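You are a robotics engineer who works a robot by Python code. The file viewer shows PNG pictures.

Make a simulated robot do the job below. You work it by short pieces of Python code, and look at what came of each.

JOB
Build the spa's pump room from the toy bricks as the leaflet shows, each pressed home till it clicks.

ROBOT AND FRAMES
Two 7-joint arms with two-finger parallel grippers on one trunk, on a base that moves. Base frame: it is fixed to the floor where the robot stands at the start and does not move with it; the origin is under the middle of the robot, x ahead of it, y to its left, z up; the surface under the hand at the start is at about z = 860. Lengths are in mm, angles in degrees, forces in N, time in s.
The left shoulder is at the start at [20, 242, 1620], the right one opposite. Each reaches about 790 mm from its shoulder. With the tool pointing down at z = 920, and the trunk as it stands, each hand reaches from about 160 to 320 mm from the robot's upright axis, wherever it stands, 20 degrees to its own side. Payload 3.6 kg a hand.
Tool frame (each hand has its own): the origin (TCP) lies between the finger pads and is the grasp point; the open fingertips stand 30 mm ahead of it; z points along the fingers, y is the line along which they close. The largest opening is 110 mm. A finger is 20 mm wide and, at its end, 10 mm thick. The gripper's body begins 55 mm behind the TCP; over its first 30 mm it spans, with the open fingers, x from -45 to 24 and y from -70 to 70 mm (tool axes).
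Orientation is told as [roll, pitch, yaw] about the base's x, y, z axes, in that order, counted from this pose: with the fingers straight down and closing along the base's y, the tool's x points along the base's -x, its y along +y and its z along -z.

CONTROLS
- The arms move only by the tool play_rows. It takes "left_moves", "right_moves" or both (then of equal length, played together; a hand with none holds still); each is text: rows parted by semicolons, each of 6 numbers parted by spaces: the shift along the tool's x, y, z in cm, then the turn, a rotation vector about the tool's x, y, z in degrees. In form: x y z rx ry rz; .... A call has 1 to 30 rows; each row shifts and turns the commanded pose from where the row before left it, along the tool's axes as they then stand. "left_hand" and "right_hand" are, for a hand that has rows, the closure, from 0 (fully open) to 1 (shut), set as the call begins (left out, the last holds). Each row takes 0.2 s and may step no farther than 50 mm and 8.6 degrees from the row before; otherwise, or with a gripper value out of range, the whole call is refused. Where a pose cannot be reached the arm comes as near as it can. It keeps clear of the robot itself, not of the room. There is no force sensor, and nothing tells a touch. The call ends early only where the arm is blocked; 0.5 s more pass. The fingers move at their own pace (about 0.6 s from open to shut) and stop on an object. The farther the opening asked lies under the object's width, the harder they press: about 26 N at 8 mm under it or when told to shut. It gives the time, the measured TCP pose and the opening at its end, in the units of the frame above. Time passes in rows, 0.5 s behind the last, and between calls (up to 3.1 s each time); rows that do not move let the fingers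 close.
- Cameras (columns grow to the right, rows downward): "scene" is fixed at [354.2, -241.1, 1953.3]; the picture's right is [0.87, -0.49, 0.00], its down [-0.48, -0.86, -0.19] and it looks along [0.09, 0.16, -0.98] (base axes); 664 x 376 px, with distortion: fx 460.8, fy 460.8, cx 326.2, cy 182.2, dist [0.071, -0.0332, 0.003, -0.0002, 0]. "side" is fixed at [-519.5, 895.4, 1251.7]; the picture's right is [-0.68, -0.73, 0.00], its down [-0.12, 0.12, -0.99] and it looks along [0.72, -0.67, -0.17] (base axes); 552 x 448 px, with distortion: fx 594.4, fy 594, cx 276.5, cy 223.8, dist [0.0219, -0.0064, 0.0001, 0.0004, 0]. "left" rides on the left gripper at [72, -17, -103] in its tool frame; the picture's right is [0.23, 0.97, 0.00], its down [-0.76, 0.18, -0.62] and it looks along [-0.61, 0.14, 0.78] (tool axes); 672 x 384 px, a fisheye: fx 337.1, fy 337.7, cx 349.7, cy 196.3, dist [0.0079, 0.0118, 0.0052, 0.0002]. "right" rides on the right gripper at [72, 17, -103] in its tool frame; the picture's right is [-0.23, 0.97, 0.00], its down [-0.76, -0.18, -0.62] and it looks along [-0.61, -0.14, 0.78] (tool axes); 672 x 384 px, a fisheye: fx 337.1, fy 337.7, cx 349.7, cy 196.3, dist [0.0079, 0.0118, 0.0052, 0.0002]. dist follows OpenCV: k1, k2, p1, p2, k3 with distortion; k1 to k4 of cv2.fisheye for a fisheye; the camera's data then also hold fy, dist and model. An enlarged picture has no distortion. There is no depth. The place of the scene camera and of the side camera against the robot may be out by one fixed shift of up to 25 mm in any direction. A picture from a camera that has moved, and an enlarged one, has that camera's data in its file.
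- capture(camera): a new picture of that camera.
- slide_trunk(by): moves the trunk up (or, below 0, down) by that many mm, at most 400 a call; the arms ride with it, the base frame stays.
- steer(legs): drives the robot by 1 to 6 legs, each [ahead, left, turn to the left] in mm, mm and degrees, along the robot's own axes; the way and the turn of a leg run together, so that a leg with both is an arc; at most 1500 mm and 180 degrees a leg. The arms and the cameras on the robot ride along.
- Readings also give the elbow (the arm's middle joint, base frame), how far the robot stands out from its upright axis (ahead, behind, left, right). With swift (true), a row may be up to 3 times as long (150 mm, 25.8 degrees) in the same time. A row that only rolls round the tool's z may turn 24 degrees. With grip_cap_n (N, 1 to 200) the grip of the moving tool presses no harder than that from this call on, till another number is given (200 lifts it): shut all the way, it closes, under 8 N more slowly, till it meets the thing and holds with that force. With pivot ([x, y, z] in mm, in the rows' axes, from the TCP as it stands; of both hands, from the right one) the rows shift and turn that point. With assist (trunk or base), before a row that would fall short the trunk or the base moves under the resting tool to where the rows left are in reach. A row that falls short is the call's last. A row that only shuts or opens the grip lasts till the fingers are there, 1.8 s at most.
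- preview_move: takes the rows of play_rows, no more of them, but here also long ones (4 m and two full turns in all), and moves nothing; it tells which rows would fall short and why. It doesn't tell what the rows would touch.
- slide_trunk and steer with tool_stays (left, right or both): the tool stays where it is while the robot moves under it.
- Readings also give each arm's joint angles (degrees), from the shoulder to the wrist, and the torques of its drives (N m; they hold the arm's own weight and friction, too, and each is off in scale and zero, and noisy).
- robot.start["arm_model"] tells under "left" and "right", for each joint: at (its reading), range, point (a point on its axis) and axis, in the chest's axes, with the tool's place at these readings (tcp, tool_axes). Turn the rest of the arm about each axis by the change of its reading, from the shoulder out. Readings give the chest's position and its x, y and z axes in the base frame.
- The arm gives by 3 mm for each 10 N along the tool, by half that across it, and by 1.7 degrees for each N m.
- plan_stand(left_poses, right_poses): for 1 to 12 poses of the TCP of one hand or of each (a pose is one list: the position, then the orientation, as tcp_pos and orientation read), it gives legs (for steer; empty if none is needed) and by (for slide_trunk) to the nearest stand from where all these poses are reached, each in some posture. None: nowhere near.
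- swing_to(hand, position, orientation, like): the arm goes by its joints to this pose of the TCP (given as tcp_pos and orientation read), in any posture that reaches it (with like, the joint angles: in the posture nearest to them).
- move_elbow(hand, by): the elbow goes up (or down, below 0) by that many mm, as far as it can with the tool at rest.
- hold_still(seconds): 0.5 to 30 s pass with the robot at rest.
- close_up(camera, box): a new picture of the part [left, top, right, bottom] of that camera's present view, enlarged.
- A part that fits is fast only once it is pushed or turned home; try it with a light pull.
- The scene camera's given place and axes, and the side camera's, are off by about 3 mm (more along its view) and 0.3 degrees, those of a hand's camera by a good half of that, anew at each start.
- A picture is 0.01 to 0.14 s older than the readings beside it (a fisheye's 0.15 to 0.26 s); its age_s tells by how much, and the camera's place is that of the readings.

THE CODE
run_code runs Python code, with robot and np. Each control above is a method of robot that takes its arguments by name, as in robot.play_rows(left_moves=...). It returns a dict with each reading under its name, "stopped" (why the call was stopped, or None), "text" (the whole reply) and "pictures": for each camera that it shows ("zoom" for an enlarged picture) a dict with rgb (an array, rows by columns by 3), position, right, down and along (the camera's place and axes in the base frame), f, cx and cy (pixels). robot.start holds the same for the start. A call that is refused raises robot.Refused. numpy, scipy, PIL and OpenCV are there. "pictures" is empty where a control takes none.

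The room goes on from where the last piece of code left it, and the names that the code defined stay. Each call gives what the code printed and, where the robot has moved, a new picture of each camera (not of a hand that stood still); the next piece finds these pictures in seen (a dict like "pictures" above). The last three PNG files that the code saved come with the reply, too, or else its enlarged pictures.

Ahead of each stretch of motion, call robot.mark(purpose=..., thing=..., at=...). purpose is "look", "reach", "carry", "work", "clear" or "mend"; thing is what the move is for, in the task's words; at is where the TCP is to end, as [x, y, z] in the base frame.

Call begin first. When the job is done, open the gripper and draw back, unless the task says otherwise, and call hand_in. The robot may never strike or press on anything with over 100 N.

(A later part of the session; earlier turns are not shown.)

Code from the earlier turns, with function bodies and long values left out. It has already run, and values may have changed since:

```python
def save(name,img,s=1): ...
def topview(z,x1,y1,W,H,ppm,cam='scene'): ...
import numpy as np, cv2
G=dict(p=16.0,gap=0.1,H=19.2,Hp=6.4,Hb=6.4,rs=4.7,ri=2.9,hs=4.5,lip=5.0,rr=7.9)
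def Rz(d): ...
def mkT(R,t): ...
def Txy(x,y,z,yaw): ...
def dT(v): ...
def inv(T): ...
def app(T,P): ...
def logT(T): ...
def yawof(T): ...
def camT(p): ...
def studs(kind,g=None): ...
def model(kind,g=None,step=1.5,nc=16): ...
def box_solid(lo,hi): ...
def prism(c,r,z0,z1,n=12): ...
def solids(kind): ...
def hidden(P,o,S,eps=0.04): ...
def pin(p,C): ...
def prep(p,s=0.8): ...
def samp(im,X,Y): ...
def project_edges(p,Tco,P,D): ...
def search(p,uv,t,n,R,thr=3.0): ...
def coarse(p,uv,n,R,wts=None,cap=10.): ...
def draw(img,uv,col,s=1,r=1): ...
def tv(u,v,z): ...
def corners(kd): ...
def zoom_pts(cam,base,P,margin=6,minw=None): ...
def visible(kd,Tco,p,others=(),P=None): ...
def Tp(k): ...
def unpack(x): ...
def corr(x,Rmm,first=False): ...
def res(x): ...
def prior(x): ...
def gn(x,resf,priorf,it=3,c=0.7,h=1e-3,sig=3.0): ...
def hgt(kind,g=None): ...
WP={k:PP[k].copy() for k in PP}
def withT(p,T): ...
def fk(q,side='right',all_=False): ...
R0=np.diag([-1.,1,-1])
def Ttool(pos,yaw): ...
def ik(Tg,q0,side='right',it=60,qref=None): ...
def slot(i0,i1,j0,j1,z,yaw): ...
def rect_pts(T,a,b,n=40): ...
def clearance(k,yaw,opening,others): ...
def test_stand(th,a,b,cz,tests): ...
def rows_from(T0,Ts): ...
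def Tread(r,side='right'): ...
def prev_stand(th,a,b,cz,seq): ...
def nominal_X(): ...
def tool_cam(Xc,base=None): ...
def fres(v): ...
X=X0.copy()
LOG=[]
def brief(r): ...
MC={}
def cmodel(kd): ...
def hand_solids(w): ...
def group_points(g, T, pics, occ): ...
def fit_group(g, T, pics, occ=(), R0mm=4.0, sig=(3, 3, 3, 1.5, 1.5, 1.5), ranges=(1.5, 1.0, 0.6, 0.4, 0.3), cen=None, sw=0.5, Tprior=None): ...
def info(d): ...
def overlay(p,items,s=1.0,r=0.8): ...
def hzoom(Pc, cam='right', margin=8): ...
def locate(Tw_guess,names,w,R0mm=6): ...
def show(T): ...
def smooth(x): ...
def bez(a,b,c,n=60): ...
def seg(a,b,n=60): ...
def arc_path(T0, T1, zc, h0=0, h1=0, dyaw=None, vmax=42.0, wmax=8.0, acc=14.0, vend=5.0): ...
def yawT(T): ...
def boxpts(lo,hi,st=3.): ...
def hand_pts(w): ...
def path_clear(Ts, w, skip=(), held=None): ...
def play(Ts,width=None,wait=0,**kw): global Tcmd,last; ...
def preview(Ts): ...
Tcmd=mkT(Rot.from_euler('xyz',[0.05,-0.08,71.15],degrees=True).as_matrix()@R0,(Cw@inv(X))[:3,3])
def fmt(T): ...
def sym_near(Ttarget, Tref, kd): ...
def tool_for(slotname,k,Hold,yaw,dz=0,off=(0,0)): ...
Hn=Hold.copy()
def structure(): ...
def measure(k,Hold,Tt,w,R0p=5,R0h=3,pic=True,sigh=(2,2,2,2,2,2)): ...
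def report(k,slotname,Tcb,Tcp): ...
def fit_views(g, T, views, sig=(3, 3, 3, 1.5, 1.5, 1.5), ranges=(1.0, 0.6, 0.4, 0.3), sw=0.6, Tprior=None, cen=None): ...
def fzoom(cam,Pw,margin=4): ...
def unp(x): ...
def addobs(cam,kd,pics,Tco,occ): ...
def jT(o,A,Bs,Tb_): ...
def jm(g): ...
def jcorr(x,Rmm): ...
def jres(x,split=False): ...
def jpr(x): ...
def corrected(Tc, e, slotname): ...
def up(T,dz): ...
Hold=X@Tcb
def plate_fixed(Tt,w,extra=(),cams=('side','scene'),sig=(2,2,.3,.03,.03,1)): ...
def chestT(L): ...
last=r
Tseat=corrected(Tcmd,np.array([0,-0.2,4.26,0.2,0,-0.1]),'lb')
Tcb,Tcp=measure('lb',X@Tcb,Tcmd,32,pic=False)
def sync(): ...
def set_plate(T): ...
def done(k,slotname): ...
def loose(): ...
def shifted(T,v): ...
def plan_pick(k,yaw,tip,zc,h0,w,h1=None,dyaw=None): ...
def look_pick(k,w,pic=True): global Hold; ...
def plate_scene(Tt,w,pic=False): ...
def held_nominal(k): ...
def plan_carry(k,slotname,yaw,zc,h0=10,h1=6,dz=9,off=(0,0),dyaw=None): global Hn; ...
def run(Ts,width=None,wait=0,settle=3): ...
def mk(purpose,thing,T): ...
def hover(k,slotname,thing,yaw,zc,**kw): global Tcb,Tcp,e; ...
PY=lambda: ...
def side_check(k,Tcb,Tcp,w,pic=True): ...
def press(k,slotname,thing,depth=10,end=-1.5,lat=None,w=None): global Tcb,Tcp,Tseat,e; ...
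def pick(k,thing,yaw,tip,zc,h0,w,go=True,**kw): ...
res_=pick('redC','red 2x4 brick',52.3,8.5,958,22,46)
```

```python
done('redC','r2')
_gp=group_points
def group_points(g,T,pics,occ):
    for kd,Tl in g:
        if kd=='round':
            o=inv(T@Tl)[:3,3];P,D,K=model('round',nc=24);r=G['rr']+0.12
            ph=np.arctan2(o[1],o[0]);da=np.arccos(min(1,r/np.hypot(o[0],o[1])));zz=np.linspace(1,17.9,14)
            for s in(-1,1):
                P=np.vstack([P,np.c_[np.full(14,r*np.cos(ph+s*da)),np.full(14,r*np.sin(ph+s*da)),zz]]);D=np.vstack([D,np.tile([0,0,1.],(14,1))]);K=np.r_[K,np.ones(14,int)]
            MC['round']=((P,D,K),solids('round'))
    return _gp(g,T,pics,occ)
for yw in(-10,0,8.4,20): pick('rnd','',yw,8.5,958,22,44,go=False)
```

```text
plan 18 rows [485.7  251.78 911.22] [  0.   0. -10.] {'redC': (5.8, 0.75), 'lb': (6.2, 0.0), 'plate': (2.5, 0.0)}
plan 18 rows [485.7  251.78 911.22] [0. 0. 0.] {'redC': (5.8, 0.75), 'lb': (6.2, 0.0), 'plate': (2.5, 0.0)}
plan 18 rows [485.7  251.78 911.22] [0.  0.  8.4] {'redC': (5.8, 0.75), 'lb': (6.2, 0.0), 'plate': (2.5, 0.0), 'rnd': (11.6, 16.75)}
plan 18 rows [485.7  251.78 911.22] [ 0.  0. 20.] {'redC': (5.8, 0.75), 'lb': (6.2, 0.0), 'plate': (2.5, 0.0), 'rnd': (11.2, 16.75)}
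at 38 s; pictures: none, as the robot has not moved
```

```python
OFF=np.array([0.5,0.4,-1.2])
res_=pick('rnd','dark blue round 1x1 brick',8.4,8.0,958,22,44)
Tt=WP['rnd']@inv(Hold)
Cw,d,pics=locate(shifted(Tcmd,OFF),['tealA','greyA'],44,R0mm=3);print(info(d),show(Cw@inv(X)),show(Tt))
print('round in tool via neighbours',fmt(mkT(R0,[0,0,0])@X@inv(Cw)@WP['rnd']))
```

```text
plan 18 rows [485.6  251.88 911.42] [0.  0.  8.4] {'redC': (5.9, 1.0), 'lb': (6.1, 0.0), 'plate': (1.8, 0.0), 'rnd': (11.5, 16.75)}
t 43.2 stop None tcp [486.7, 251.3, 909.2] [-0.2, 0.3, 8.5] w 43.6 q [21.0, 15.8, 5.3, 64.7, 46.0, -104.8, 84.3] chest [-20.7, -27.9, 1415.8]
   rows 22 read-cmd [ 1.1 -0.6 -2.2] [-0.2  0.3  0.1]
   pick {'n': 124, 'inl': 0.76, 'med': 0.056, 'sd': array([0.08, 0.29, 0.51, 0.29, 0.25, 1.5 ])} in tool [   0.05    0.24  -37.39    0.11    0.08 -115.01] tool-cmd [ 0.56  0.19 -1.81]
   plate by scene {'n': 2708, 'inl': 0.9, 'med': 0.149, 'sd': array([0.04, 0.03, 0.05, 0.02, 0.02, 0.04])} moved [ 0.05  0.1   0.01 -0.    0.    0.01]
{'n': 847, 'inl': 0.85, 'med': 0.062, 'sd': array([0.03, 0.05, 0.07, 0.05, 0.1 , 0.03])} (array([486.14, 252.09, 909.67]), array([-0.07,  0.05,  8.46])) (array([486.16, 252.06, 909.61]), array([-0.03,  0.13,  8.4 ]))
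round in tool via neighbours [   0.01    0.24  -37.45    0.01    0.09 -115.07]
at 43 s; pictures: scene, right, side, a.png
```

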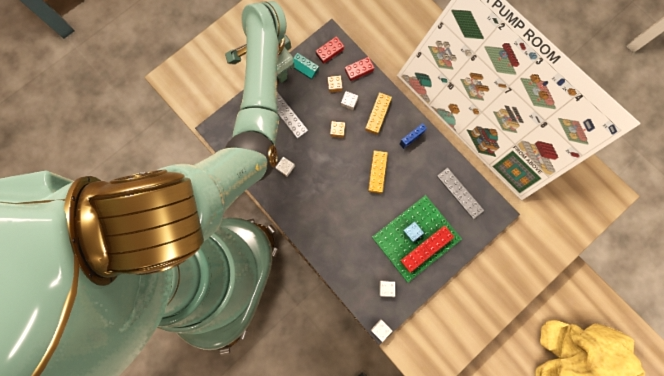

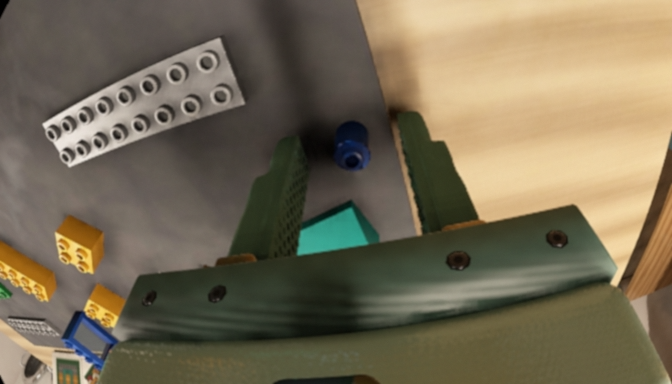

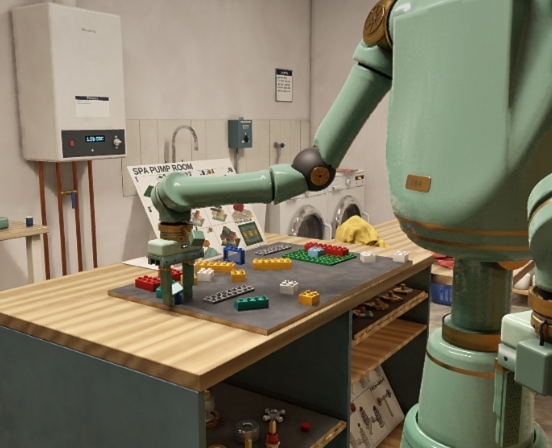

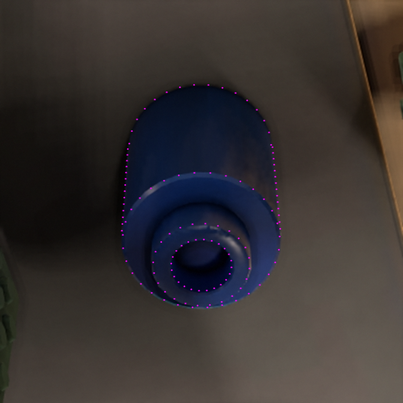

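```python
set_plate(res_[0])
Ts=plan_carry('rnd','rnd',PY(),968,h0=10,h1=8,dz=9)
mk('carry','dark blue round 1x1 brick',up(Ts[-1],-9));run(Ts,0,wait=2,settle=3)
Tcb,Tcp=measure('rnd',Hn,shifted(Tcmd,OFF),last['right_width']+1,R0p=4,R0h=2,sigh=(1,1,1,1,1,.1));e=report('rnd','rnd',Tcb,Tcp)
side_check('rnd',Tcb,Tcp,15.8)
```

```text
plan 17 rows [ 581.61 -256.93  945.41] [0.   0.   8.43] w 16 {'lb': (4.9, 17.0)}
t 48.0 stop None tcp [585.6, -259.7, 942.3] [-0.2, 0.3, 8.5] w 14.4 q [-34.4, 22.5, 65.2, 79.8, 73.0, -102.1, 30.7] chest [-20.5, -28.0, 1415.3]
   rows 22 read-cmd [ 4.  -2.8 -3.1] [-0.2   0.3   0.07]
   held {'n': 83, 'inl': 0.74, 'med': 0.054, 'sd': array([0.11, 0.35, 0.56, 0.48, 0.42, 0.1 ])} 
   plate {'n': 1635, 'inl': 0.86, 'med': 0.058, 'sd': array([0.01, 0.01, 0.03, 0.03, 0.04, 0.02])}
   piece - slot (plate axes) [ 1.75 -1.7   8.95 -0.18 -0.11  0.05] | in tool [  -0.11   -0.26  -36.88    0.11   -0.2  -115.01] | tool [ 584.16 -257.72  943.66] [ 0.05 -0.1   8.49] tool-cmd [ 2.55 -0.79 -1.76]
   side camera sees the piece shifted right -0.12, down -0.45 [0.101] [0.081] [40]
at 48 s; pictures: scene, right, side, a.png, b.png
```

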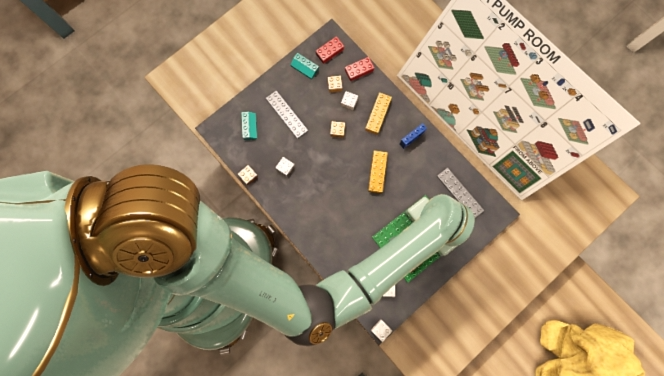

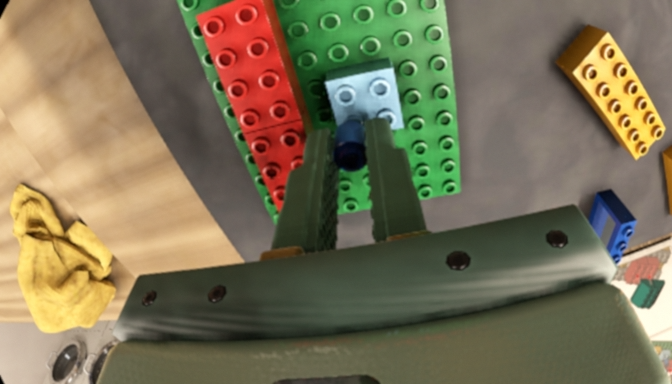

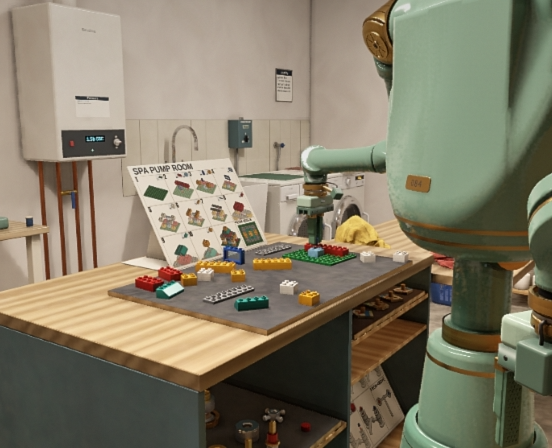

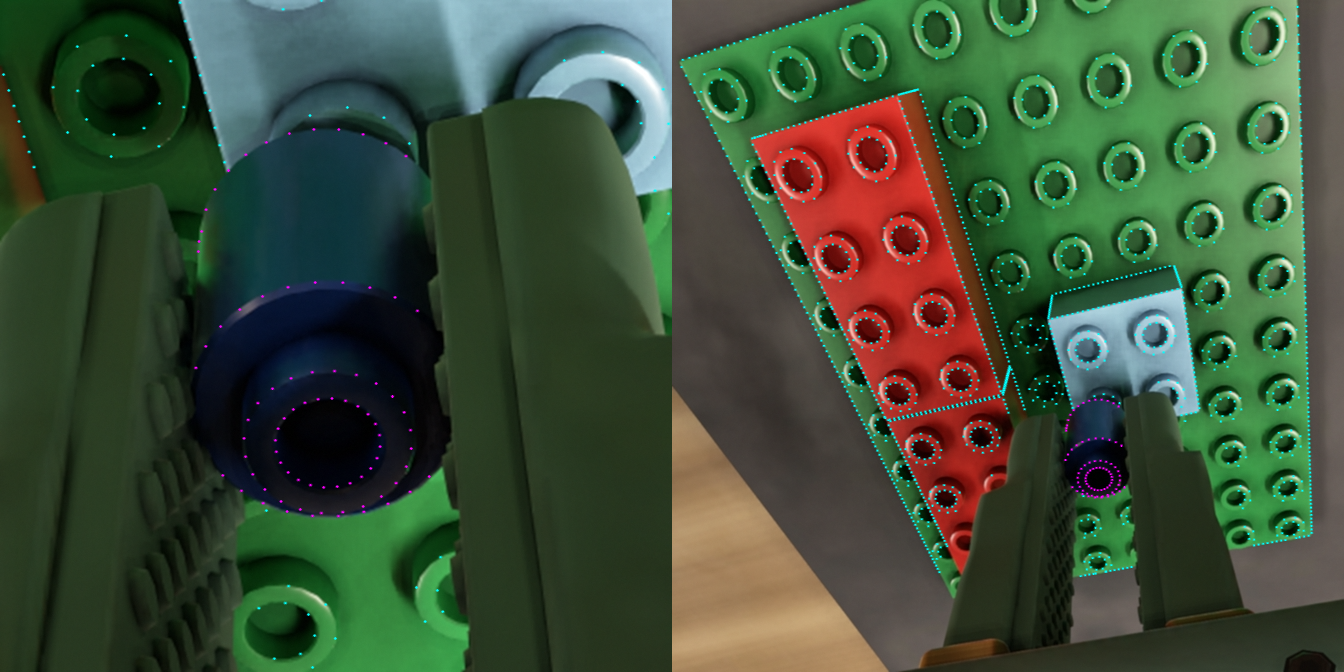

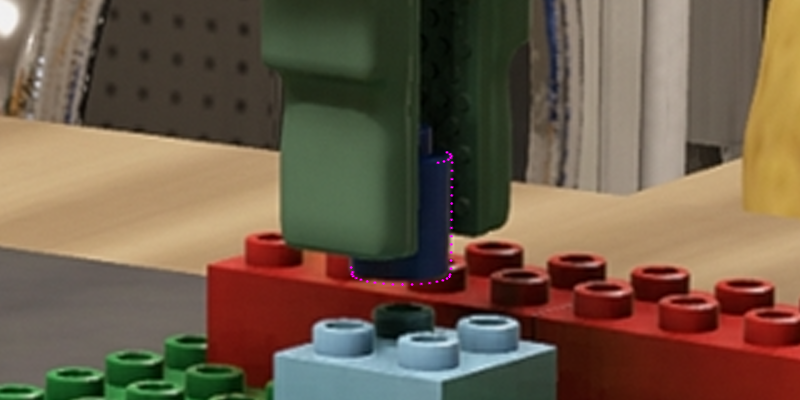

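```python
r=robot.hold_still(seconds=0.5);brief(r);last=r
Tcb,Tcp=measure('rnd',X@Tcb,shifted(Tcmd,[2.5,-.8,-1.7]),15.4,R0p=3,R0h=1,sigh=(1,1,1,1,1,.1),pic=False);e=report('rnd','rnd',Tcb,Tcp)
for L in LOG[3:]:
    T=chestT(L)@fk(L['right_joint angles'])
    print(L['clock'],np.array(L['chest axes'])[2,:2]*1000,round(np.degrees(np.arctan2(L['chest axes'][0][1],L['chest axes'][0][0])),2),L['right_joint torques'],(T[:3,3]-L['Tcmd'][:3,3]).round(1) if 'Tcmd' in L else '')
save('a.png',np.zeros((8,8,3)))
```

```text
t 48.5 stop None tcp [585.6, -259.9, 942.4] [-0.2, 0.3, 8.5] w 14.4 q [-34.4, 22.5, 65.2, 79.8, 73.0, -102.1, 30.8] chest [-20.5, -28.0, 1415.3]
   held {'n': 83, 'inl': 0.79, 'med': 0.054, 'sd': array([0.1 , 0.35, 0.56, 0.47, 0.41, 0.1 ])} 
   plate {'n': 1638, 'inl': 0.86, 'med': 0.058, 'sd': array([0.01, 0.01, 0.03, 0.03, 0.04, 0.02])}
   piece - slot (plate axes) [ 1.96 -1.88  9.47 -0.26 -0.17  0.05] | in tool [  -0.2    -0.24  -36.69    0.22   -0.24 -115.01] | tool [ 584.5  -257.87  943.98] [ 0.05 -0.08  8.49] tool-cmd [ 2.89 -0.93 -1.43]
13.0 [ 6.3 18.6] 71.23 [-4.87, 8.42, 4.67, 4.2, -0.09, 0.05, -0.05] [ 1.5 -1.2 -1.7]
14.3 [ 4.4 19.3] 71.23 [-3.7, 3.72, 0.98, 0.1, -0.16, 0.36, -0.1] [1.2 0.1 5.4]
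15.3 [ 6.3 18.6] 71.24 [-4.68, 9.26, 4.62, 4.1, -0.06, -0.02, -0.02] [ 1.3 -1.4 -2.9]
15.8 [ 6.4 18.6] 71.23 [-5.47, 8.41, 4.81, 4.28, -0.01, -0.06, -0.01] 
17.1 [ 5.4 19. ] 71.23 [-4.74, 6.2, 2.97, 2.47, -0.1, 0.04, 0.02] [ 3.4 -0.5  1.7]
18.0 [ 4.4 19.4] 71.23 [-4.67, 2.8, 1.02, -0.22, -0.37, 0.15, -0.1] [ 0.8 -0.5  7.2]
19.3 [ 6.5 18.8] 71.23 [-4.82, 9.42, 4.82, 4.6, -0.06, -0.04, 0.0] [ 1.7 -1.  -3. ]
22.6 [ 6.3 18.8] 71.23 [-7.84, 2.72, 4.25, 4.04, -0.14, 0.03, -0.07] [ 0.9 -1.4 -3.2]
26.2 [ 6.5 18.8] 71.23 [-5.66, 10.26, 4.44, 4.22, -0.03, -0.08, -0.01] [ 2.7  0.2 -1.7]
28.9 [ 6.1 18.9] 71.22 [-5.15, 9.97, 3.97, 4.06, -0.04, 0.27, -0.02] [ 2.6 -1.1 -0.4]
32.1 [ 6.5 18.8] 71.23 [2.04, 14.56, 3.32, 4.56, -0.03, -0.01, 0.04] [ 2.9 -0.3 -2.3]
35.5 [ 6.5 18.7] 71.23 [-7.52, 8.38, 5.08, 3.9, 0.05, -0.13, 0.0] [ 3.7 -0.7 -3. ]
38.4 [ 6.3 18.7] 71.24 [-6.98, 8.06, 4.67, 4.38, 0.04, 0.0, 0.04] [ 3.2 -0.9 -1.2]
43.2 [ 6.3 18.8] 71.23 [11.46, 5.03, 1.76, 6.35, -0.01, 0.07, -0.05] [ 2.3 -0.9 -2.8]
48.0 [ 6.5 18.8] 71.23 [-5.41, 9.84, 4.85, 4.45, 0.03, -0.1, 0.04] [ 5.  -2.8 -2.8]
48.5 [ 6.4 18.7] 71.23 [-5.08, 9.66, 4.52, 4.7, -0.02, -0.04, -0.02]
at 49 s; pictures: scene, side, a.png
```

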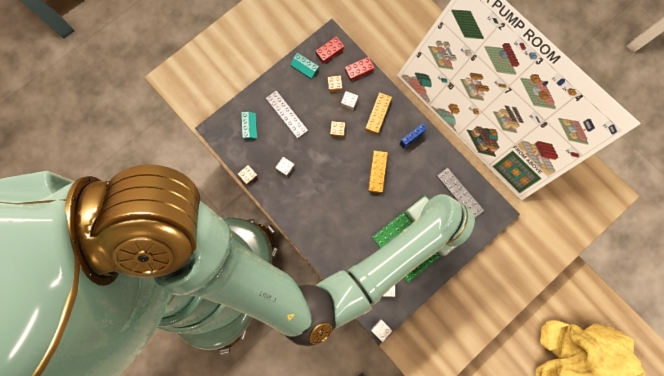

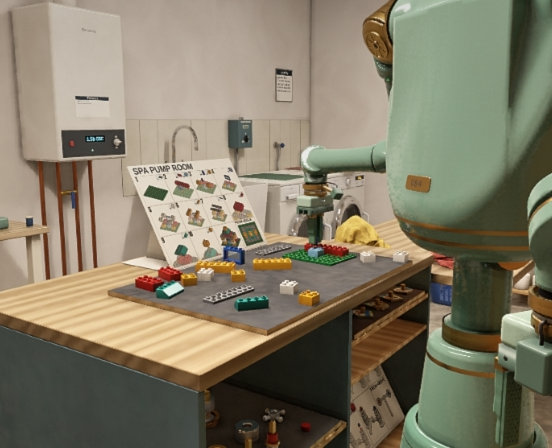

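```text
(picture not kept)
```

```python
def approach(k,slotname,z=5.6,f=1.0,**kw):
    global Tcb,Tcp,e
    e2=e.copy();e2[:2]*=f;Tseat=corrected(Tcmd,e2,slotname);h=e[2]
    run([up(Tseat,(h+z)/2),up(Tseat,z)],None,settle=3)
    Tcb,Tcp=measure(k,X@Tcb,shifted(Tcmd,OFF),last['right_width']+1,R0p=4,R0h=1,**kw);e=report(k,slotname,Tcb,Tcp)
e[3:]=0
approach('rnd','rnd',sigh=(1,1,1,1,1,.1),pic=False)
side_check('rnd',Tcb,Tcp,15.8)
print(last['right_joint torques'])
```

```text
t 49.6 stop None tcp [583.1, -256.5, 936.9] [-0.2, 0.3, 8.5] w 14.4 q [-34.2, 22.0, 64.7, 80.0, 72.4, -101.5, 30.6] chest [-20.6, -28.0, 1415.3]
   rows 5 read-cmd [ 3.7 -1.1 -4.6] [-0.2   0.3   0.07]
   held {'n': 83, 'inl': 0.73, 'med': 0.048, 'sd': array([0.1 , 0.33, 0.55, 0.44, 0.39, 0.1 ])} 
   plate {'n': 1642, 'inl': 0.86, 'med': 0.059, 'sd': array([0.01, 0.01, 0.03, 0.03, 0.04, 0.02])}
   piece - slot (plate axes) [-0.43  0.29  5.42 -0.27 -0.26  0.06] | in tool [  -0.2    -0.26  -36.68    0.31   -0.19 -115.01] | tool [ 581.83 -256.05  939.92] [ 0.04 -0.05  8.5 ] tool-cmd [ 2.43 -0.69 -1.63]
   side camera sees the piece shifted right 0.06, down -0.32 [0.101] [0.175] [40]
[-5.26, 9.32, 4.58, 4.8, 0.0, -0.04, -0.01]
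at 50 s; pictures: scene, right, side, b.png
```

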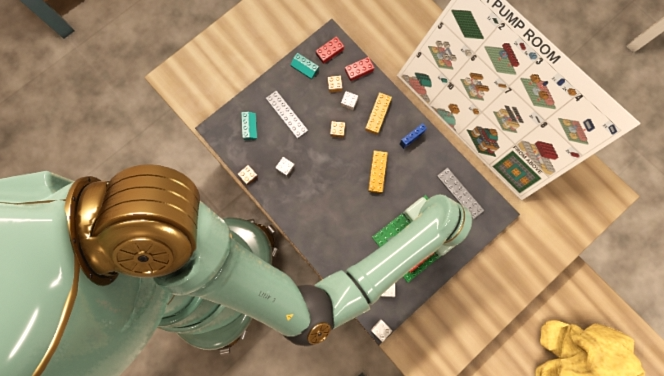

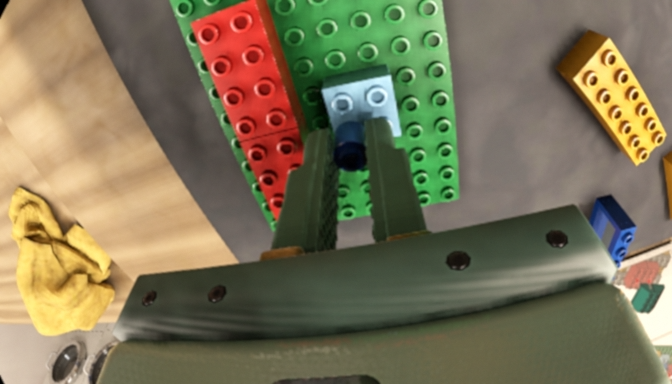

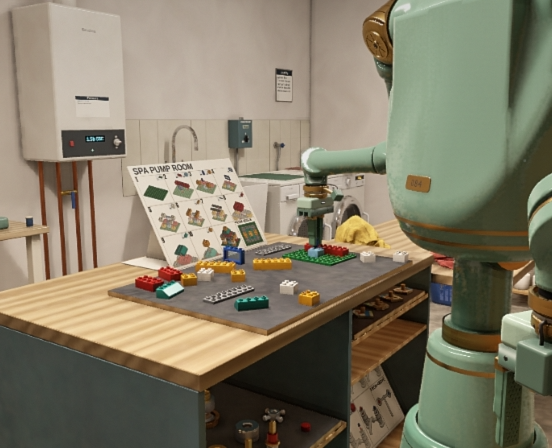

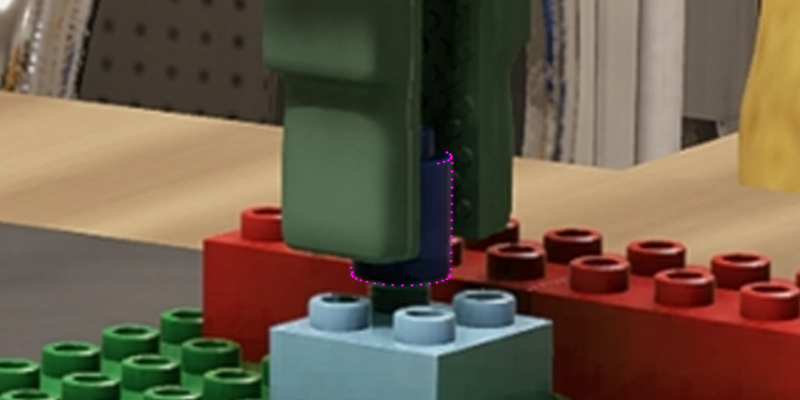

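```python
def press(k,slotname,thing,depth=10,end=-1.5,**kw):
    global Tseat,Tcb,Tcp,e
    Tseat=corrected(Tcmd,e,slotname);h=e[2];Tnow=WP['plate']@inv(Tcp)@inv(X);off=Tnow[:3,3]-Tcmd[:3,3]
    zs=([max(h-2,6.3)] if h>7 else [])+[min(5.2,h-0.1),3.2,0.5]+list(np.linspace(0.5,-depth,int(np.ceil((depth+.5)/3.6))+1)[1:])+[-depth,-depth,(end-depth)/2,end]
    Ts=[up(Tseat,z) for z in zs]
    if np.hypot(e[0],e[1])>1.2: Ts=[up(Tseat,h-0.5)]+Ts
    mk('work','press the '+thing+' home',Tseat);run(Ts,None,settle=2)
    print('   torques',last['right_joint torques'])
    Tcb,Tcp=measure(k,X@Tcb,shifted(Tseat,off),last['right_width']+1,R0p=4,R0h=2,**kw);e=report(k,slotname,Tcb,Tcp)
e=np.array([-0.55,0.3,5.7,0,0,0])
press('rnd','rnd','dark blue round 1x1 brick',depth=7.5,sigh=(1,1,1,1,1,.1),pic=False)
side_check('rnd',Tcb,Tcp,15.8)
```

```text
t 52.1 stop None tcp [584.2, -256.7, 936.4] [-0.4, -0.1, 8.6] w 14.4 q [-34.0, 22.2, 64.3, 79.5, 71.7, -100.8, 30.4] chest [-22.5, -27.2, 1415.8]
   rows 12 read-cmd [ 4.2 -1.1  2.1] [-0.4  -0.1   0.17]
   torques [-3.38, 4.27, 1.5, 1.8, 0.36, 0.15, 0.0]
   held {'n': 83, 'inl': 0.75, 'med': 0.04, 'sd': array([0.1 , 0.33, 0.54, 0.42, 0.4 , 0.1 ])} 
   plate {'n': 1651, 'inl': 0.86, 'med': 0.061, 'sd': array([0.01, 0.01, 0.03, 0.03, 0.04, 0.02])}
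   piece - slot (plate axes) [ 0.08  0.99  4.01 -0.66 -0.43  0.15] | in tool [  -0.2    -0.27  -36.68    0.35   -0.25 -115.01] | tool [ 582.08 -255.08  938.51] [-0.28 -0.22  8.59] tool-cmd [2.1  0.49 4.16]
   side camera sees the piece shifted right 0.17, down -0.23 [0.102] [0.101] [42]
at 52 s; pictures: scene, side, b.png
```

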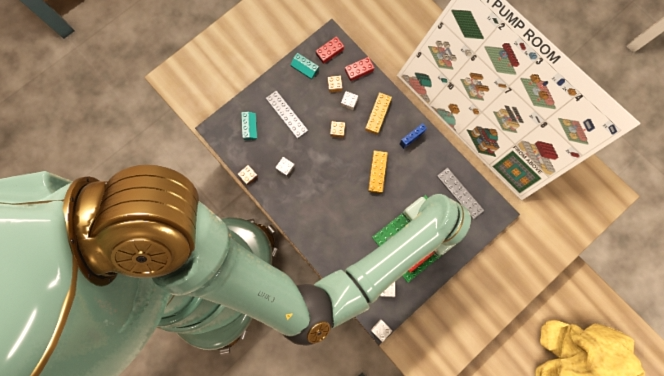

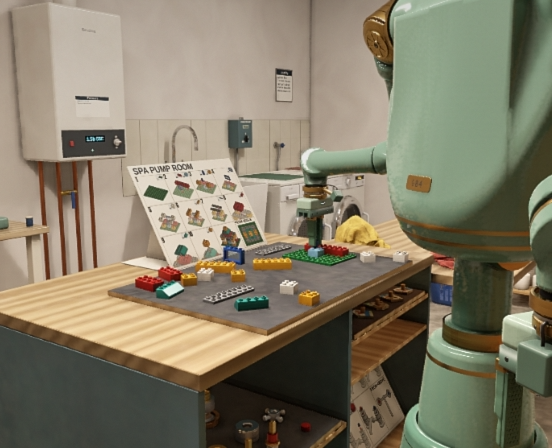

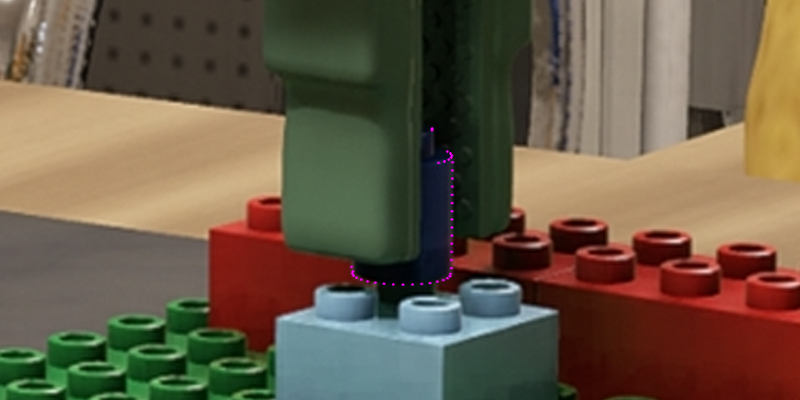

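```python
def pl(dx,dy,dz=0): return WP['plate'][:3,:3]@np.array([dx,dy,dz],float)
mk('mend','slide the dark blue round brick onto its stud',Tseat)
T0_=Tcmd.copy()
run([shifted(T0_,pl(0,-0.6,1.2)),shifted(T0_,pl(0,-1.1,1.5)),shifted(T0_,pl(0,-1.5,1.5)),shifted(T0_,pl(0,-1.9,1.5))],None,settle=3)
print('   torques',last['right_joint torques'])
Tcb,Tcp=measure('rnd',X@Tcb,shifted(Tcmd,[2,0.5,0]),15.4,R0p=4,R0h=1,sigh=(1,1,1,1,1,.1),pic=False);e=report('rnd','rnd',Tcb,Tcp)
side_check('rnd',Tcb,Tcp,15.8)
```

```text
t 53.6 stop None tcp [584.2, -257.0, 936.5] [-0.2, -0.1, 8.6] w 14.4 q [-34.1, 22.2, 64.5, 79.4, 72.1, -100.8, 30.1] chest [-22.0, -27.0, 1415.9]
   rows 7 read-cmd [3.9 0.5 0.7] [-0.2  -0.1   0.17]
   torques [-5.32, 5.91, 3.09, 2.1, -0.4, -0.19, -0.01]
   held {'n': 83, 'inl': 0.74, 'med': 0.042, 'sd': array([0.1 , 0.33, 0.55, 0.43, 0.39, 0.1 ])} 
   plate {'n': 1647, 'inl': 0.86, 'med': 0.061, 'sd': array([0.01, 0.01, 0.03, 0.03, 0.04, 0.02])}
   piece - slot (plate axes) [ 0.05  0.97  4.06 -0.34 -0.41  0.13] | in tool [  -0.2    -0.27  -36.67    0.33   -0.28 -115.01] | tool [ 582.1  -255.33  938.56] [ 0.06 -0.22  8.57] tool-cmd [1.84 2.13 2.71]
   side camera sees the piece shifted right 0.18, down -0.18 [0.101] [0.076] [42]
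at 54 s; pictures: scene, side, b.png
```

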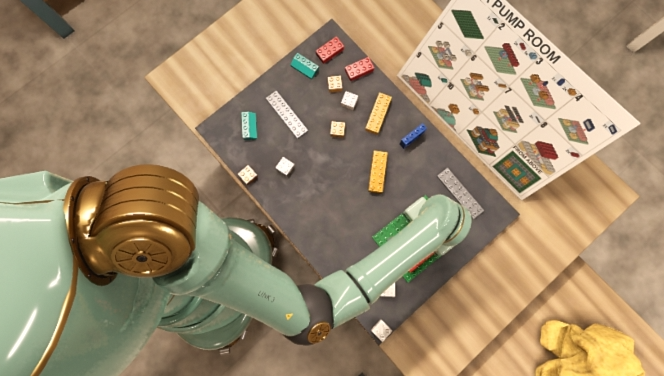

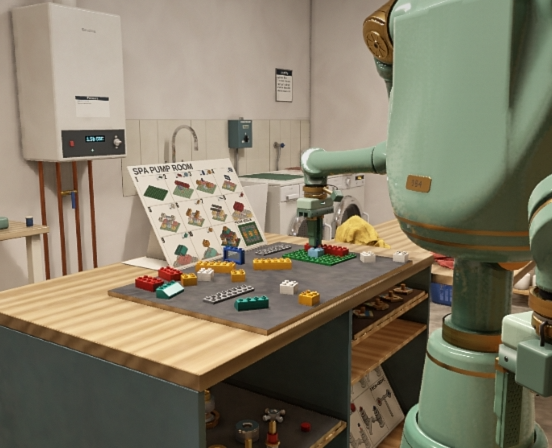

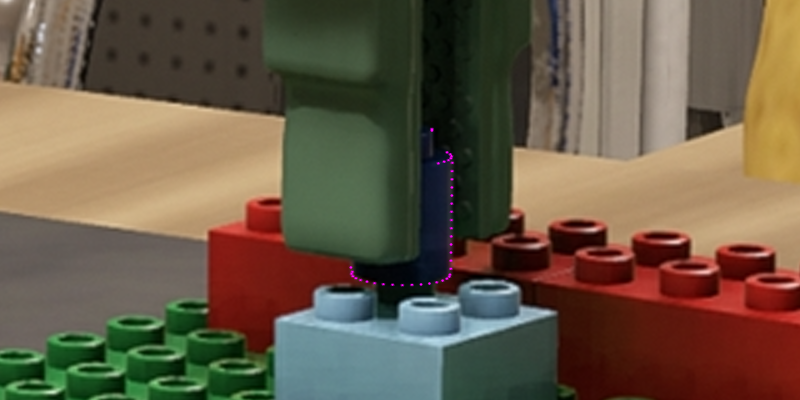

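```python
T0_=Tcmd.copy()
run([up(T0_,1.5),up(T0_,2.5),up(T0_,3.1)],None,settle=3)
print('   torques',last['right_joint torques'])
Tcb,Tcp=measure('rnd',X@Tcb,shifted(Tcmd,[2,0.5,0]),15.4,R0p=4,R0h=1,sigh=(1,1,1,1,1,.1),pic=False);e=report('rnd','rnd',Tcb,Tcp)
side_check('rnd',Tcb,Tcp,15.8)
```

```text
t 54.9 stop None tcp [583.3, -258.0, 936.1] [-0.2, 0.0, 8.5] w 14.4 q [-34.2, 22.1, 64.5, 79.5, 72.2, -100.8, 30.2] chest [-21.7, -27.9, 1415.1]
   rows 6 read-cmd [ 3.  -0.5 -2.8] [-0.2   0.    0.07]
   torques [-5.33, 8.31, 4.4, 4.1, -0.12, -0.19, -0.05]
   held {'n': 83, 'inl': 0.72, 'med': 0.044, 'sd': array([0.1 , 0.32, 0.54, 0.41, 0.38, 0.1 ])} 
   plate {'n': 1641, 'inl': 0.86, 'med': 0.057, 'sd': array([0.01, 0.01, 0.03, 0.03, 0.04, 0.02])}
   piece - slot (plate axes) [ 0.02 -0.12  3.19 -0.38 -0.33  0.01] | in tool [  -0.24   -0.28  -36.6     0.37   -0.32 -115.01] | tool [ 582.33 -256.39  937.61] [ 0.06 -0.12  8.45] tool-cmd [ 2.06  1.07 -1.34]
   side camera sees the piece shifted right 0.10, down -0.18 [0.106] [0.123] [45]
at 55 s; pictures: scene, side, b.png
```

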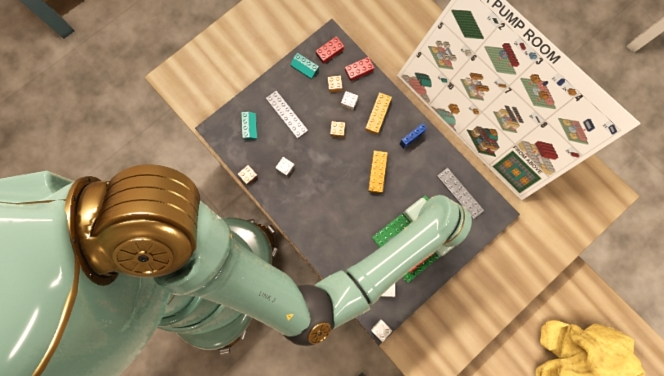

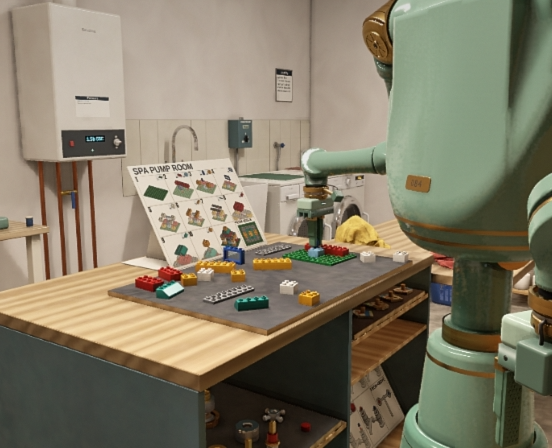

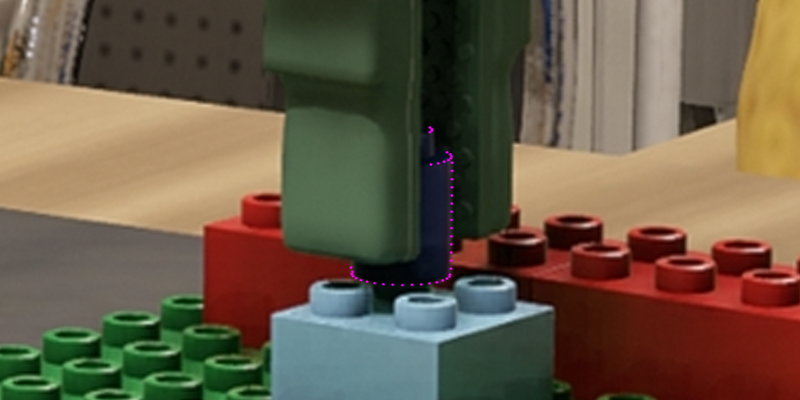

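```python
def push(k,slotname,thing,depth=10,end=-1.5,**kw):
    # the piece has already entered: straight down
    global Tseat,Tcb,Tcp,e
    Tseat=up(Tcmd,-e[2]);h=e[2];Tnow=WP['plate']@inv(Tcp)@inv(X);off=Tnow[:3,3]-Tcmd[:3,3]
    zs=list(np.linspace(h,-depth,int(np.ceil((depth+h)/3.4))+1)[1:])+[-depth,-depth,(end-depth)/2,end]
    mk('work','press the '+thing+' home',Tseat);run([up(Tseat,z) for z in zs],None,settle=2)
    print('   torques',last['right_joint torques'])
    Tcb,Tcp=measure(k,X@Tcb,shifted(Tseat,off),last['right_width']+1,R0p=4,R0h=2,**kw);e=report(k,slotname,Tcb,Tcp)
push('rnd','rnd','dark blue round 1x1 brick',depth=7.5,sigh=(1,1,1,1,1,.1),pic=False)
side_check('rnd',Tcb,Tcp,15.8)
```

```text
t 57.0 stop None tcp [582.9, -257.2, 932.6] [-0.2, 0.0, 8.5] w 14.4 q [-34.0, 22.1, 64.3, 78.7, 71.8, -99.9, 29.5] chest [-22.0, -27.7, 1415.0]
   rows 10 read-cmd [ 2.6  0.3 -1.7] [-0.2   0.    0.07]
   torques [-5.04, 8.39, 3.8, 3.45, -0.16, -0.35, 0.01]
   held {'n': 83, 'inl': 0.74, 'med': 0.046, 'sd': array([0.1 , 0.32, 0.55, 0.43, 0.38, 0.1 ])} 
   plate {'n': 1648, 'inl': 0.85, 'med': 0.059, 'sd': array([0.01, 0.01, 0.03, 0.03, 0.04, 0.02])}
   piece - slot (plate axes) [ 0.03 -0.15  0.03 -0.29 -0.35  0.03] | in tool [  -0.27   -0.28  -36.53    0.38   -0.29 -115.01] | tool [ 582.37 -256.45  934.39] [ 0.14 -0.13  8.47] tool-cmd [2.11 1.   0.13]
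   side camera sees the piece shifted right 0.06, down -0.17 [0.106] [0.082] [30]
at 57 s; pictures: scene, right, side, b.png
```

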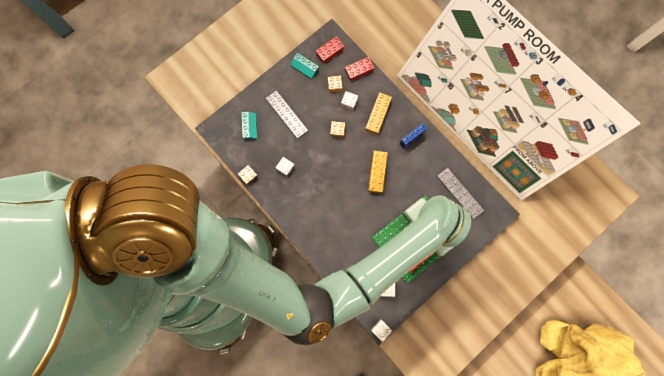

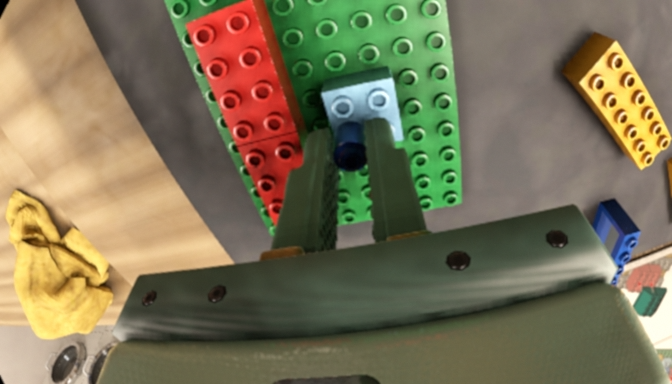

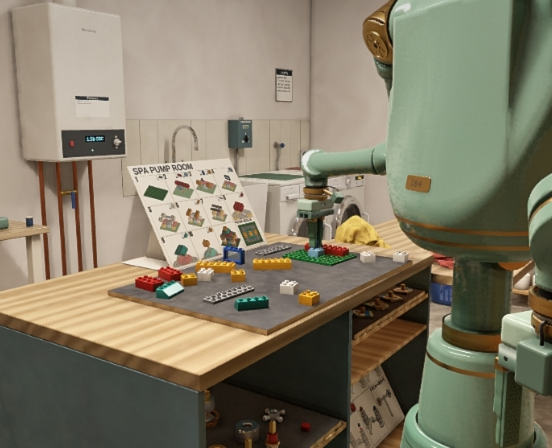

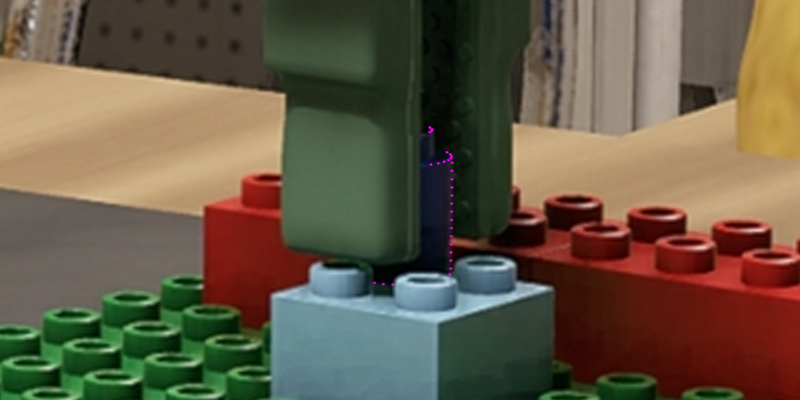

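```python
done('rnd','rnd')
def pick(k,thing,yaw,tip,zc,h0,w,go=True,**kw):
    global Tcmd
    T0=Tcmd.copy();Tcmd=up(T0,1.0);Ts=plan_pick(k,yaw,tip,zc,h0,w,**kw);Ts=[Tcmd]*2+Ts;Tcmd=T0
    if not go: return
    mk('reach',thing,Ts[-1]);run(Ts,w,wait=1,settle=2)
    Tt=look_pick(k,w);res_=plate_scene(Tt,w)
    return res_
pick('orA','',-23.2,8.3,975,22,44,go=False)
res_=pick('orA','orange 2x2 brick',-23.2,8.3,975,22,44,h1=22)
```

```text
plan 15 rows [594.28 150.47 911.72] [  0.    0.  -23.2] {'redC': (2.1, 0.0), 'redD': (2.1, 0.0), 'lb': (2.4, 0.0), 'orA': (6.2, 15.0), 'whA': (8.9, 15.0)}
plan 15 rows [594.28 150.47 911.72] [  0.    0.  -23.2] {'redC': (2.1, 0.0), 'redD': (2.1, 0.0), 'lb': (2.4, 0.0), 'orA': (6.2, 15.0), 'whA': (8.9, 15.0)}
t 62.0 stop None tcp [595.1, 150.0, 908.5] [-0.1, 0.0, -23.0] w 44.3 q [16.7, 26.0, 18.4, 59.6, 50.0, -101.4, 97.7] chest [-21.7, -27.7, 1415.0]
   rows 20 read-cmd [ 0.8 -0.5 -3.2] [-0.1  0.   0.2]
   pick {'n': 288, 'inl': 0.88, 'med': 0.033, 'sd': array([0.03, 0.08, 0.15, 0.15, 0.15, 0.1 ])} in tool [ -0.71  -0.88 -38.42  -0.03  -0.07 -90.12] tool-cmd [ 1.46  0.9  -1.08]
   plate by scene {'n': 2788, 'inl': 0.9, 'med': 0.149, 'sd': array([0.04, 0.03, 0.05, 0.02, 0.02, 0.04])} moved [-0.55 -0.13  0.01  0.   -0.    0.05]
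at 62 s; pictures: scene, right, side, a.png
```

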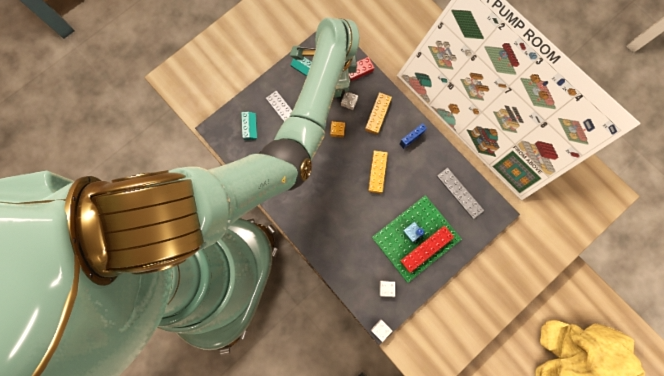

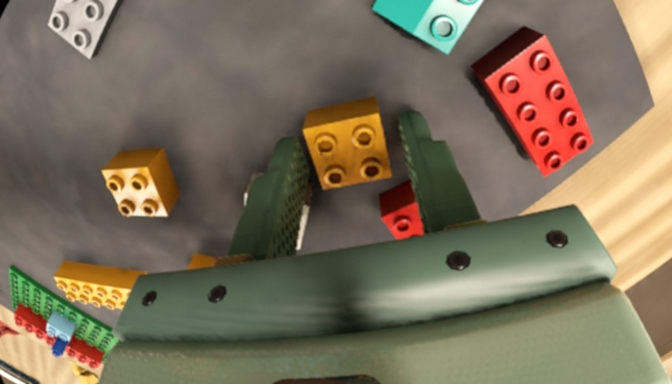

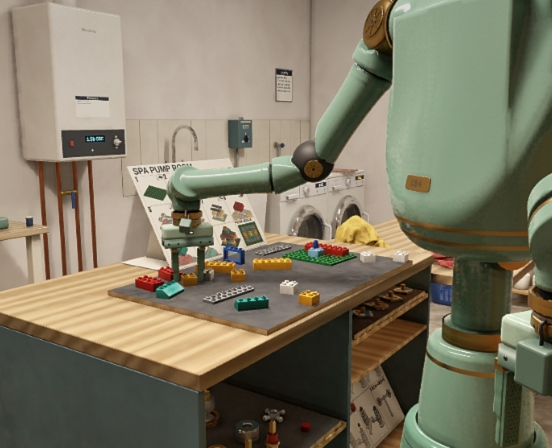

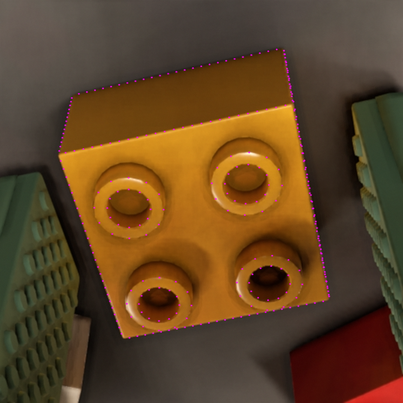

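```python
set_plate(res_[0]);OFF=np.array([1.0,0.4,-1.2])
def hover(k,slotname,thing,yaw,zc,pic=True,sigh=(2,2,2,2,2,2),**kw):
    global Tcb,Tcp,e
    Ts=plan_carry(k,slotname,yaw,zc,**kw)
    mk('carry',thing,up(Ts[-1],-kw.get('dz',9)));run(Ts,0,wait=2,settle=3)
    Tcb,Tcp=measure(k,Hn,shifted(Tcmd,OFF),last['right_width']+1,R0p=5,R0h=2,pic=pic,sigh=sigh);e=report(k,slotname,Tcb,Tcp)
    side_check(k,Tcb,Tcp,last['right_width']+1,pic=False)
hover('orA','o1','orange 2x2 brick',PY(),968,h0=22,h1=18,dz=8)
```

```text
plan 14 rows [ 617.35 -227.39  926.24] [0.   0.   8.48] w 32 {'whA': (11.2, 1.25), 'plate': (3.9, 14.0)}
t 66.2 stop None tcp [620.2, -227.1, 922.5] [-0.3, -0.1, 8.5] w 30.7 q [-29.8, 29.2, 58.4, 70.4, 70.7, -96.1, 30.6] chest [-21.7, -27.9, 1415.0]
   rows 19 read-cmd [ 2.8  0.3 -3.7] [-0.3  -0.1   0.02]
   held {'n': 217, 'inl': 0.93, 'med': 0.025, 'sd': array([0.04, 0.08, 0.17, 0.16, 0.23, 0.18])} 
   plate {'n': 1640, 'inl': 0.8, 'med': 0.061, 'sd': array([0.01, 0.02, 0.03, 0.03, 0.03, 0.02])}
   piece - slot (plate axes) [ 0.01  0.03  4.66 -0.19 -1.09  0.04] | in tool [ -0.31  -0.12 -41.48   0.82  -0.05 -90.01] | tool [ 617.74 -226.83  924.77] [-0.14 -0.27  8.53] tool-cmd [ 0.39  0.56 -1.48]
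   side camera sees the piece shifted right 0.03, down 0.02 [0.108] [0.076] [168]
at 66 s; pictures: scene, right, side, a.png
```

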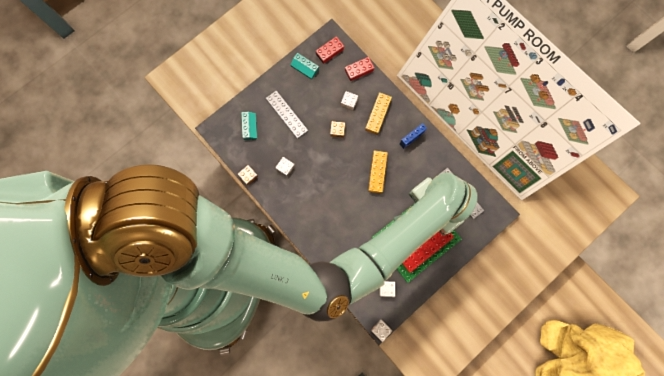

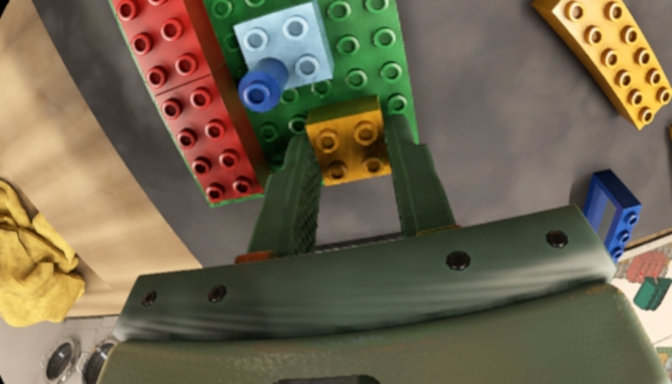

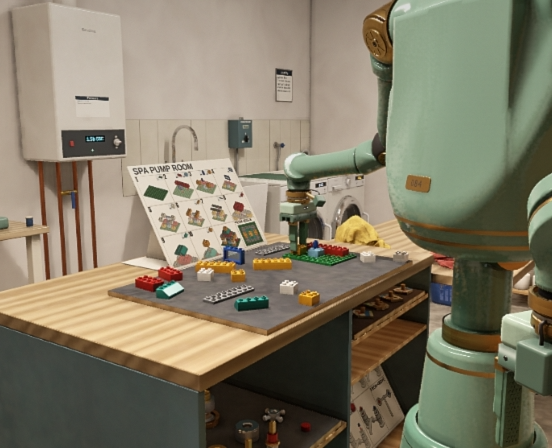

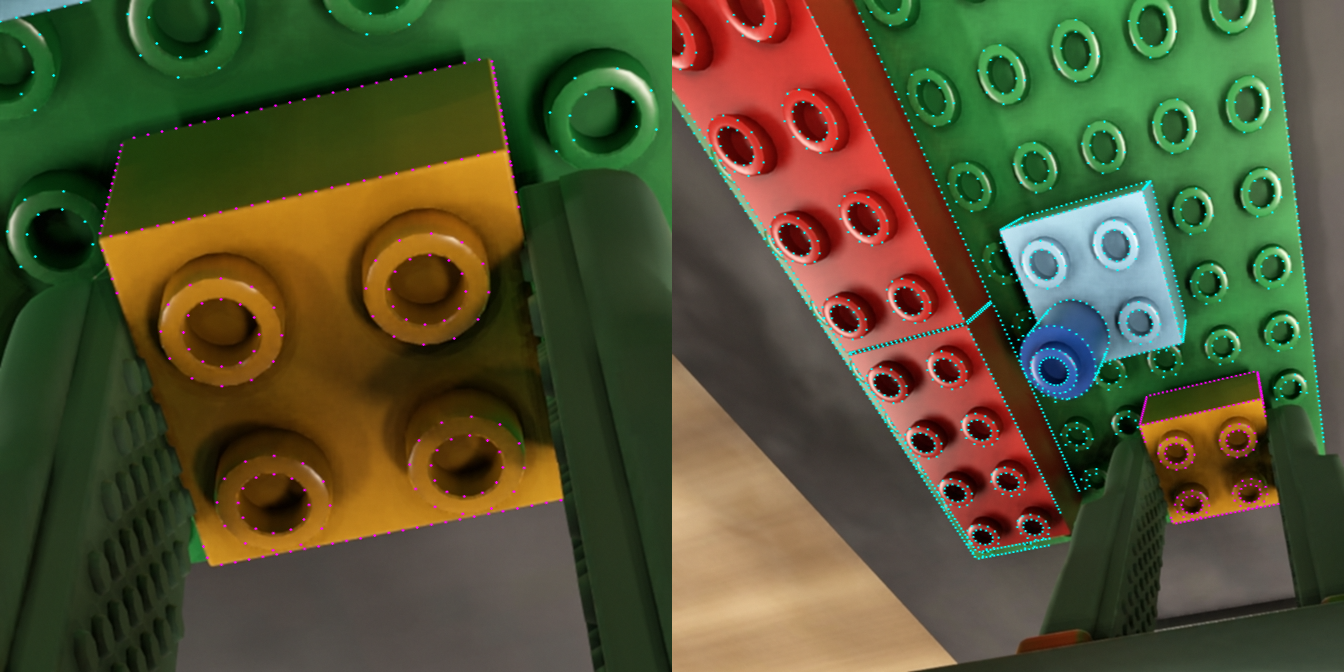

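```python
def push(k,slotname,thing,depth=10,end=-1.5,rot=True,**kw):
    # the piece is lined up or has entered: straight down, levelling it on the way
    global Tseat,Tcb,Tcp,e
    h=e[2];Tnow=WP['plate']@inv(Tcp)@inv(X);off=Tnow[:3,3]-Tcmd[:3,3];T0=Tcmd.copy()
    def at(z):
        f=float(np.clip((min(h,3.4)-z)/3.,0,1))*(0.85 if rot else 0)
        return up(corrected(T0,np.r_[0,0,h,e[3:5]*f,0],slotname),z)
    z0=min(h,2.8)
    zs=([z0] if h>3.6 else [])+list(np.linspace(z0,-depth,int(np.ceil((depth+z0)/3.2))+1)[1:])+[-depth,-depth,(end-depth)/2,end]
    Tseat=at(0)
    mk('work','press the '+thing+' home',Tseat);run([at(z) for z in zs],None,settle=2)
    print('   torques',last['right_joint torques'])
    Tcb,Tcp=measure(k,X@Tcb,shifted(Tseat,off),last['right_width']+1,R0p=5,R0h=2,**kw);e=report(k,slotname,Tcb,Tcp)
    side_check(k,Tcb,Tcp,last['right_width']+1)
push('orA','o1','orange 2x2 brick',depth=8.5,pic=False)
```

```text
t 68.5 stop None tcp [619.1, -229.0, 919.0] [0.0, 0.7, 8.6] w 30.7 q [-28.0, 29.6, 58.7, 67.9, 69.8, -96.6, 29.3] chest [-22.1, -28.0, 1415.6]
   rows 11 read-cmd [ 1.  -1.6 -1.1] [-0.16 -0.22  0.11]
   torques [-2.37, 10.78, 3.46, 3.83, 0.0, 0.16, 0.01]
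   held {'n': 217, 'inl': 0.92, 'med': 0.023, 'sd': array([0.04, 0.09, 0.17, 0.17, 0.23, 0.18])} 
   plate {'n': 1655, 'inl': 0.81, 'med': 0.058, 'sd': array([0.01, 0.02, 0.03, 0.03, 0.03, 0.02])}
   piece - slot (plate axes) [-0.    0.1   0.04 -0.04 -0.1   0.1 ] | in tool [ -0.34  -0.14 -41.5    0.75  -0.05 -90.  ] | tool [ 618.42 -226.75  920.16] [0.01 0.64 8.59] tool-cmd [0.36 0.66 0.07]
   side camera sees the piece shifted right 0.11, down 0.09 [0.104] [0.068] [115]
at 69 s; pictures: scene, right, side, b.png
```

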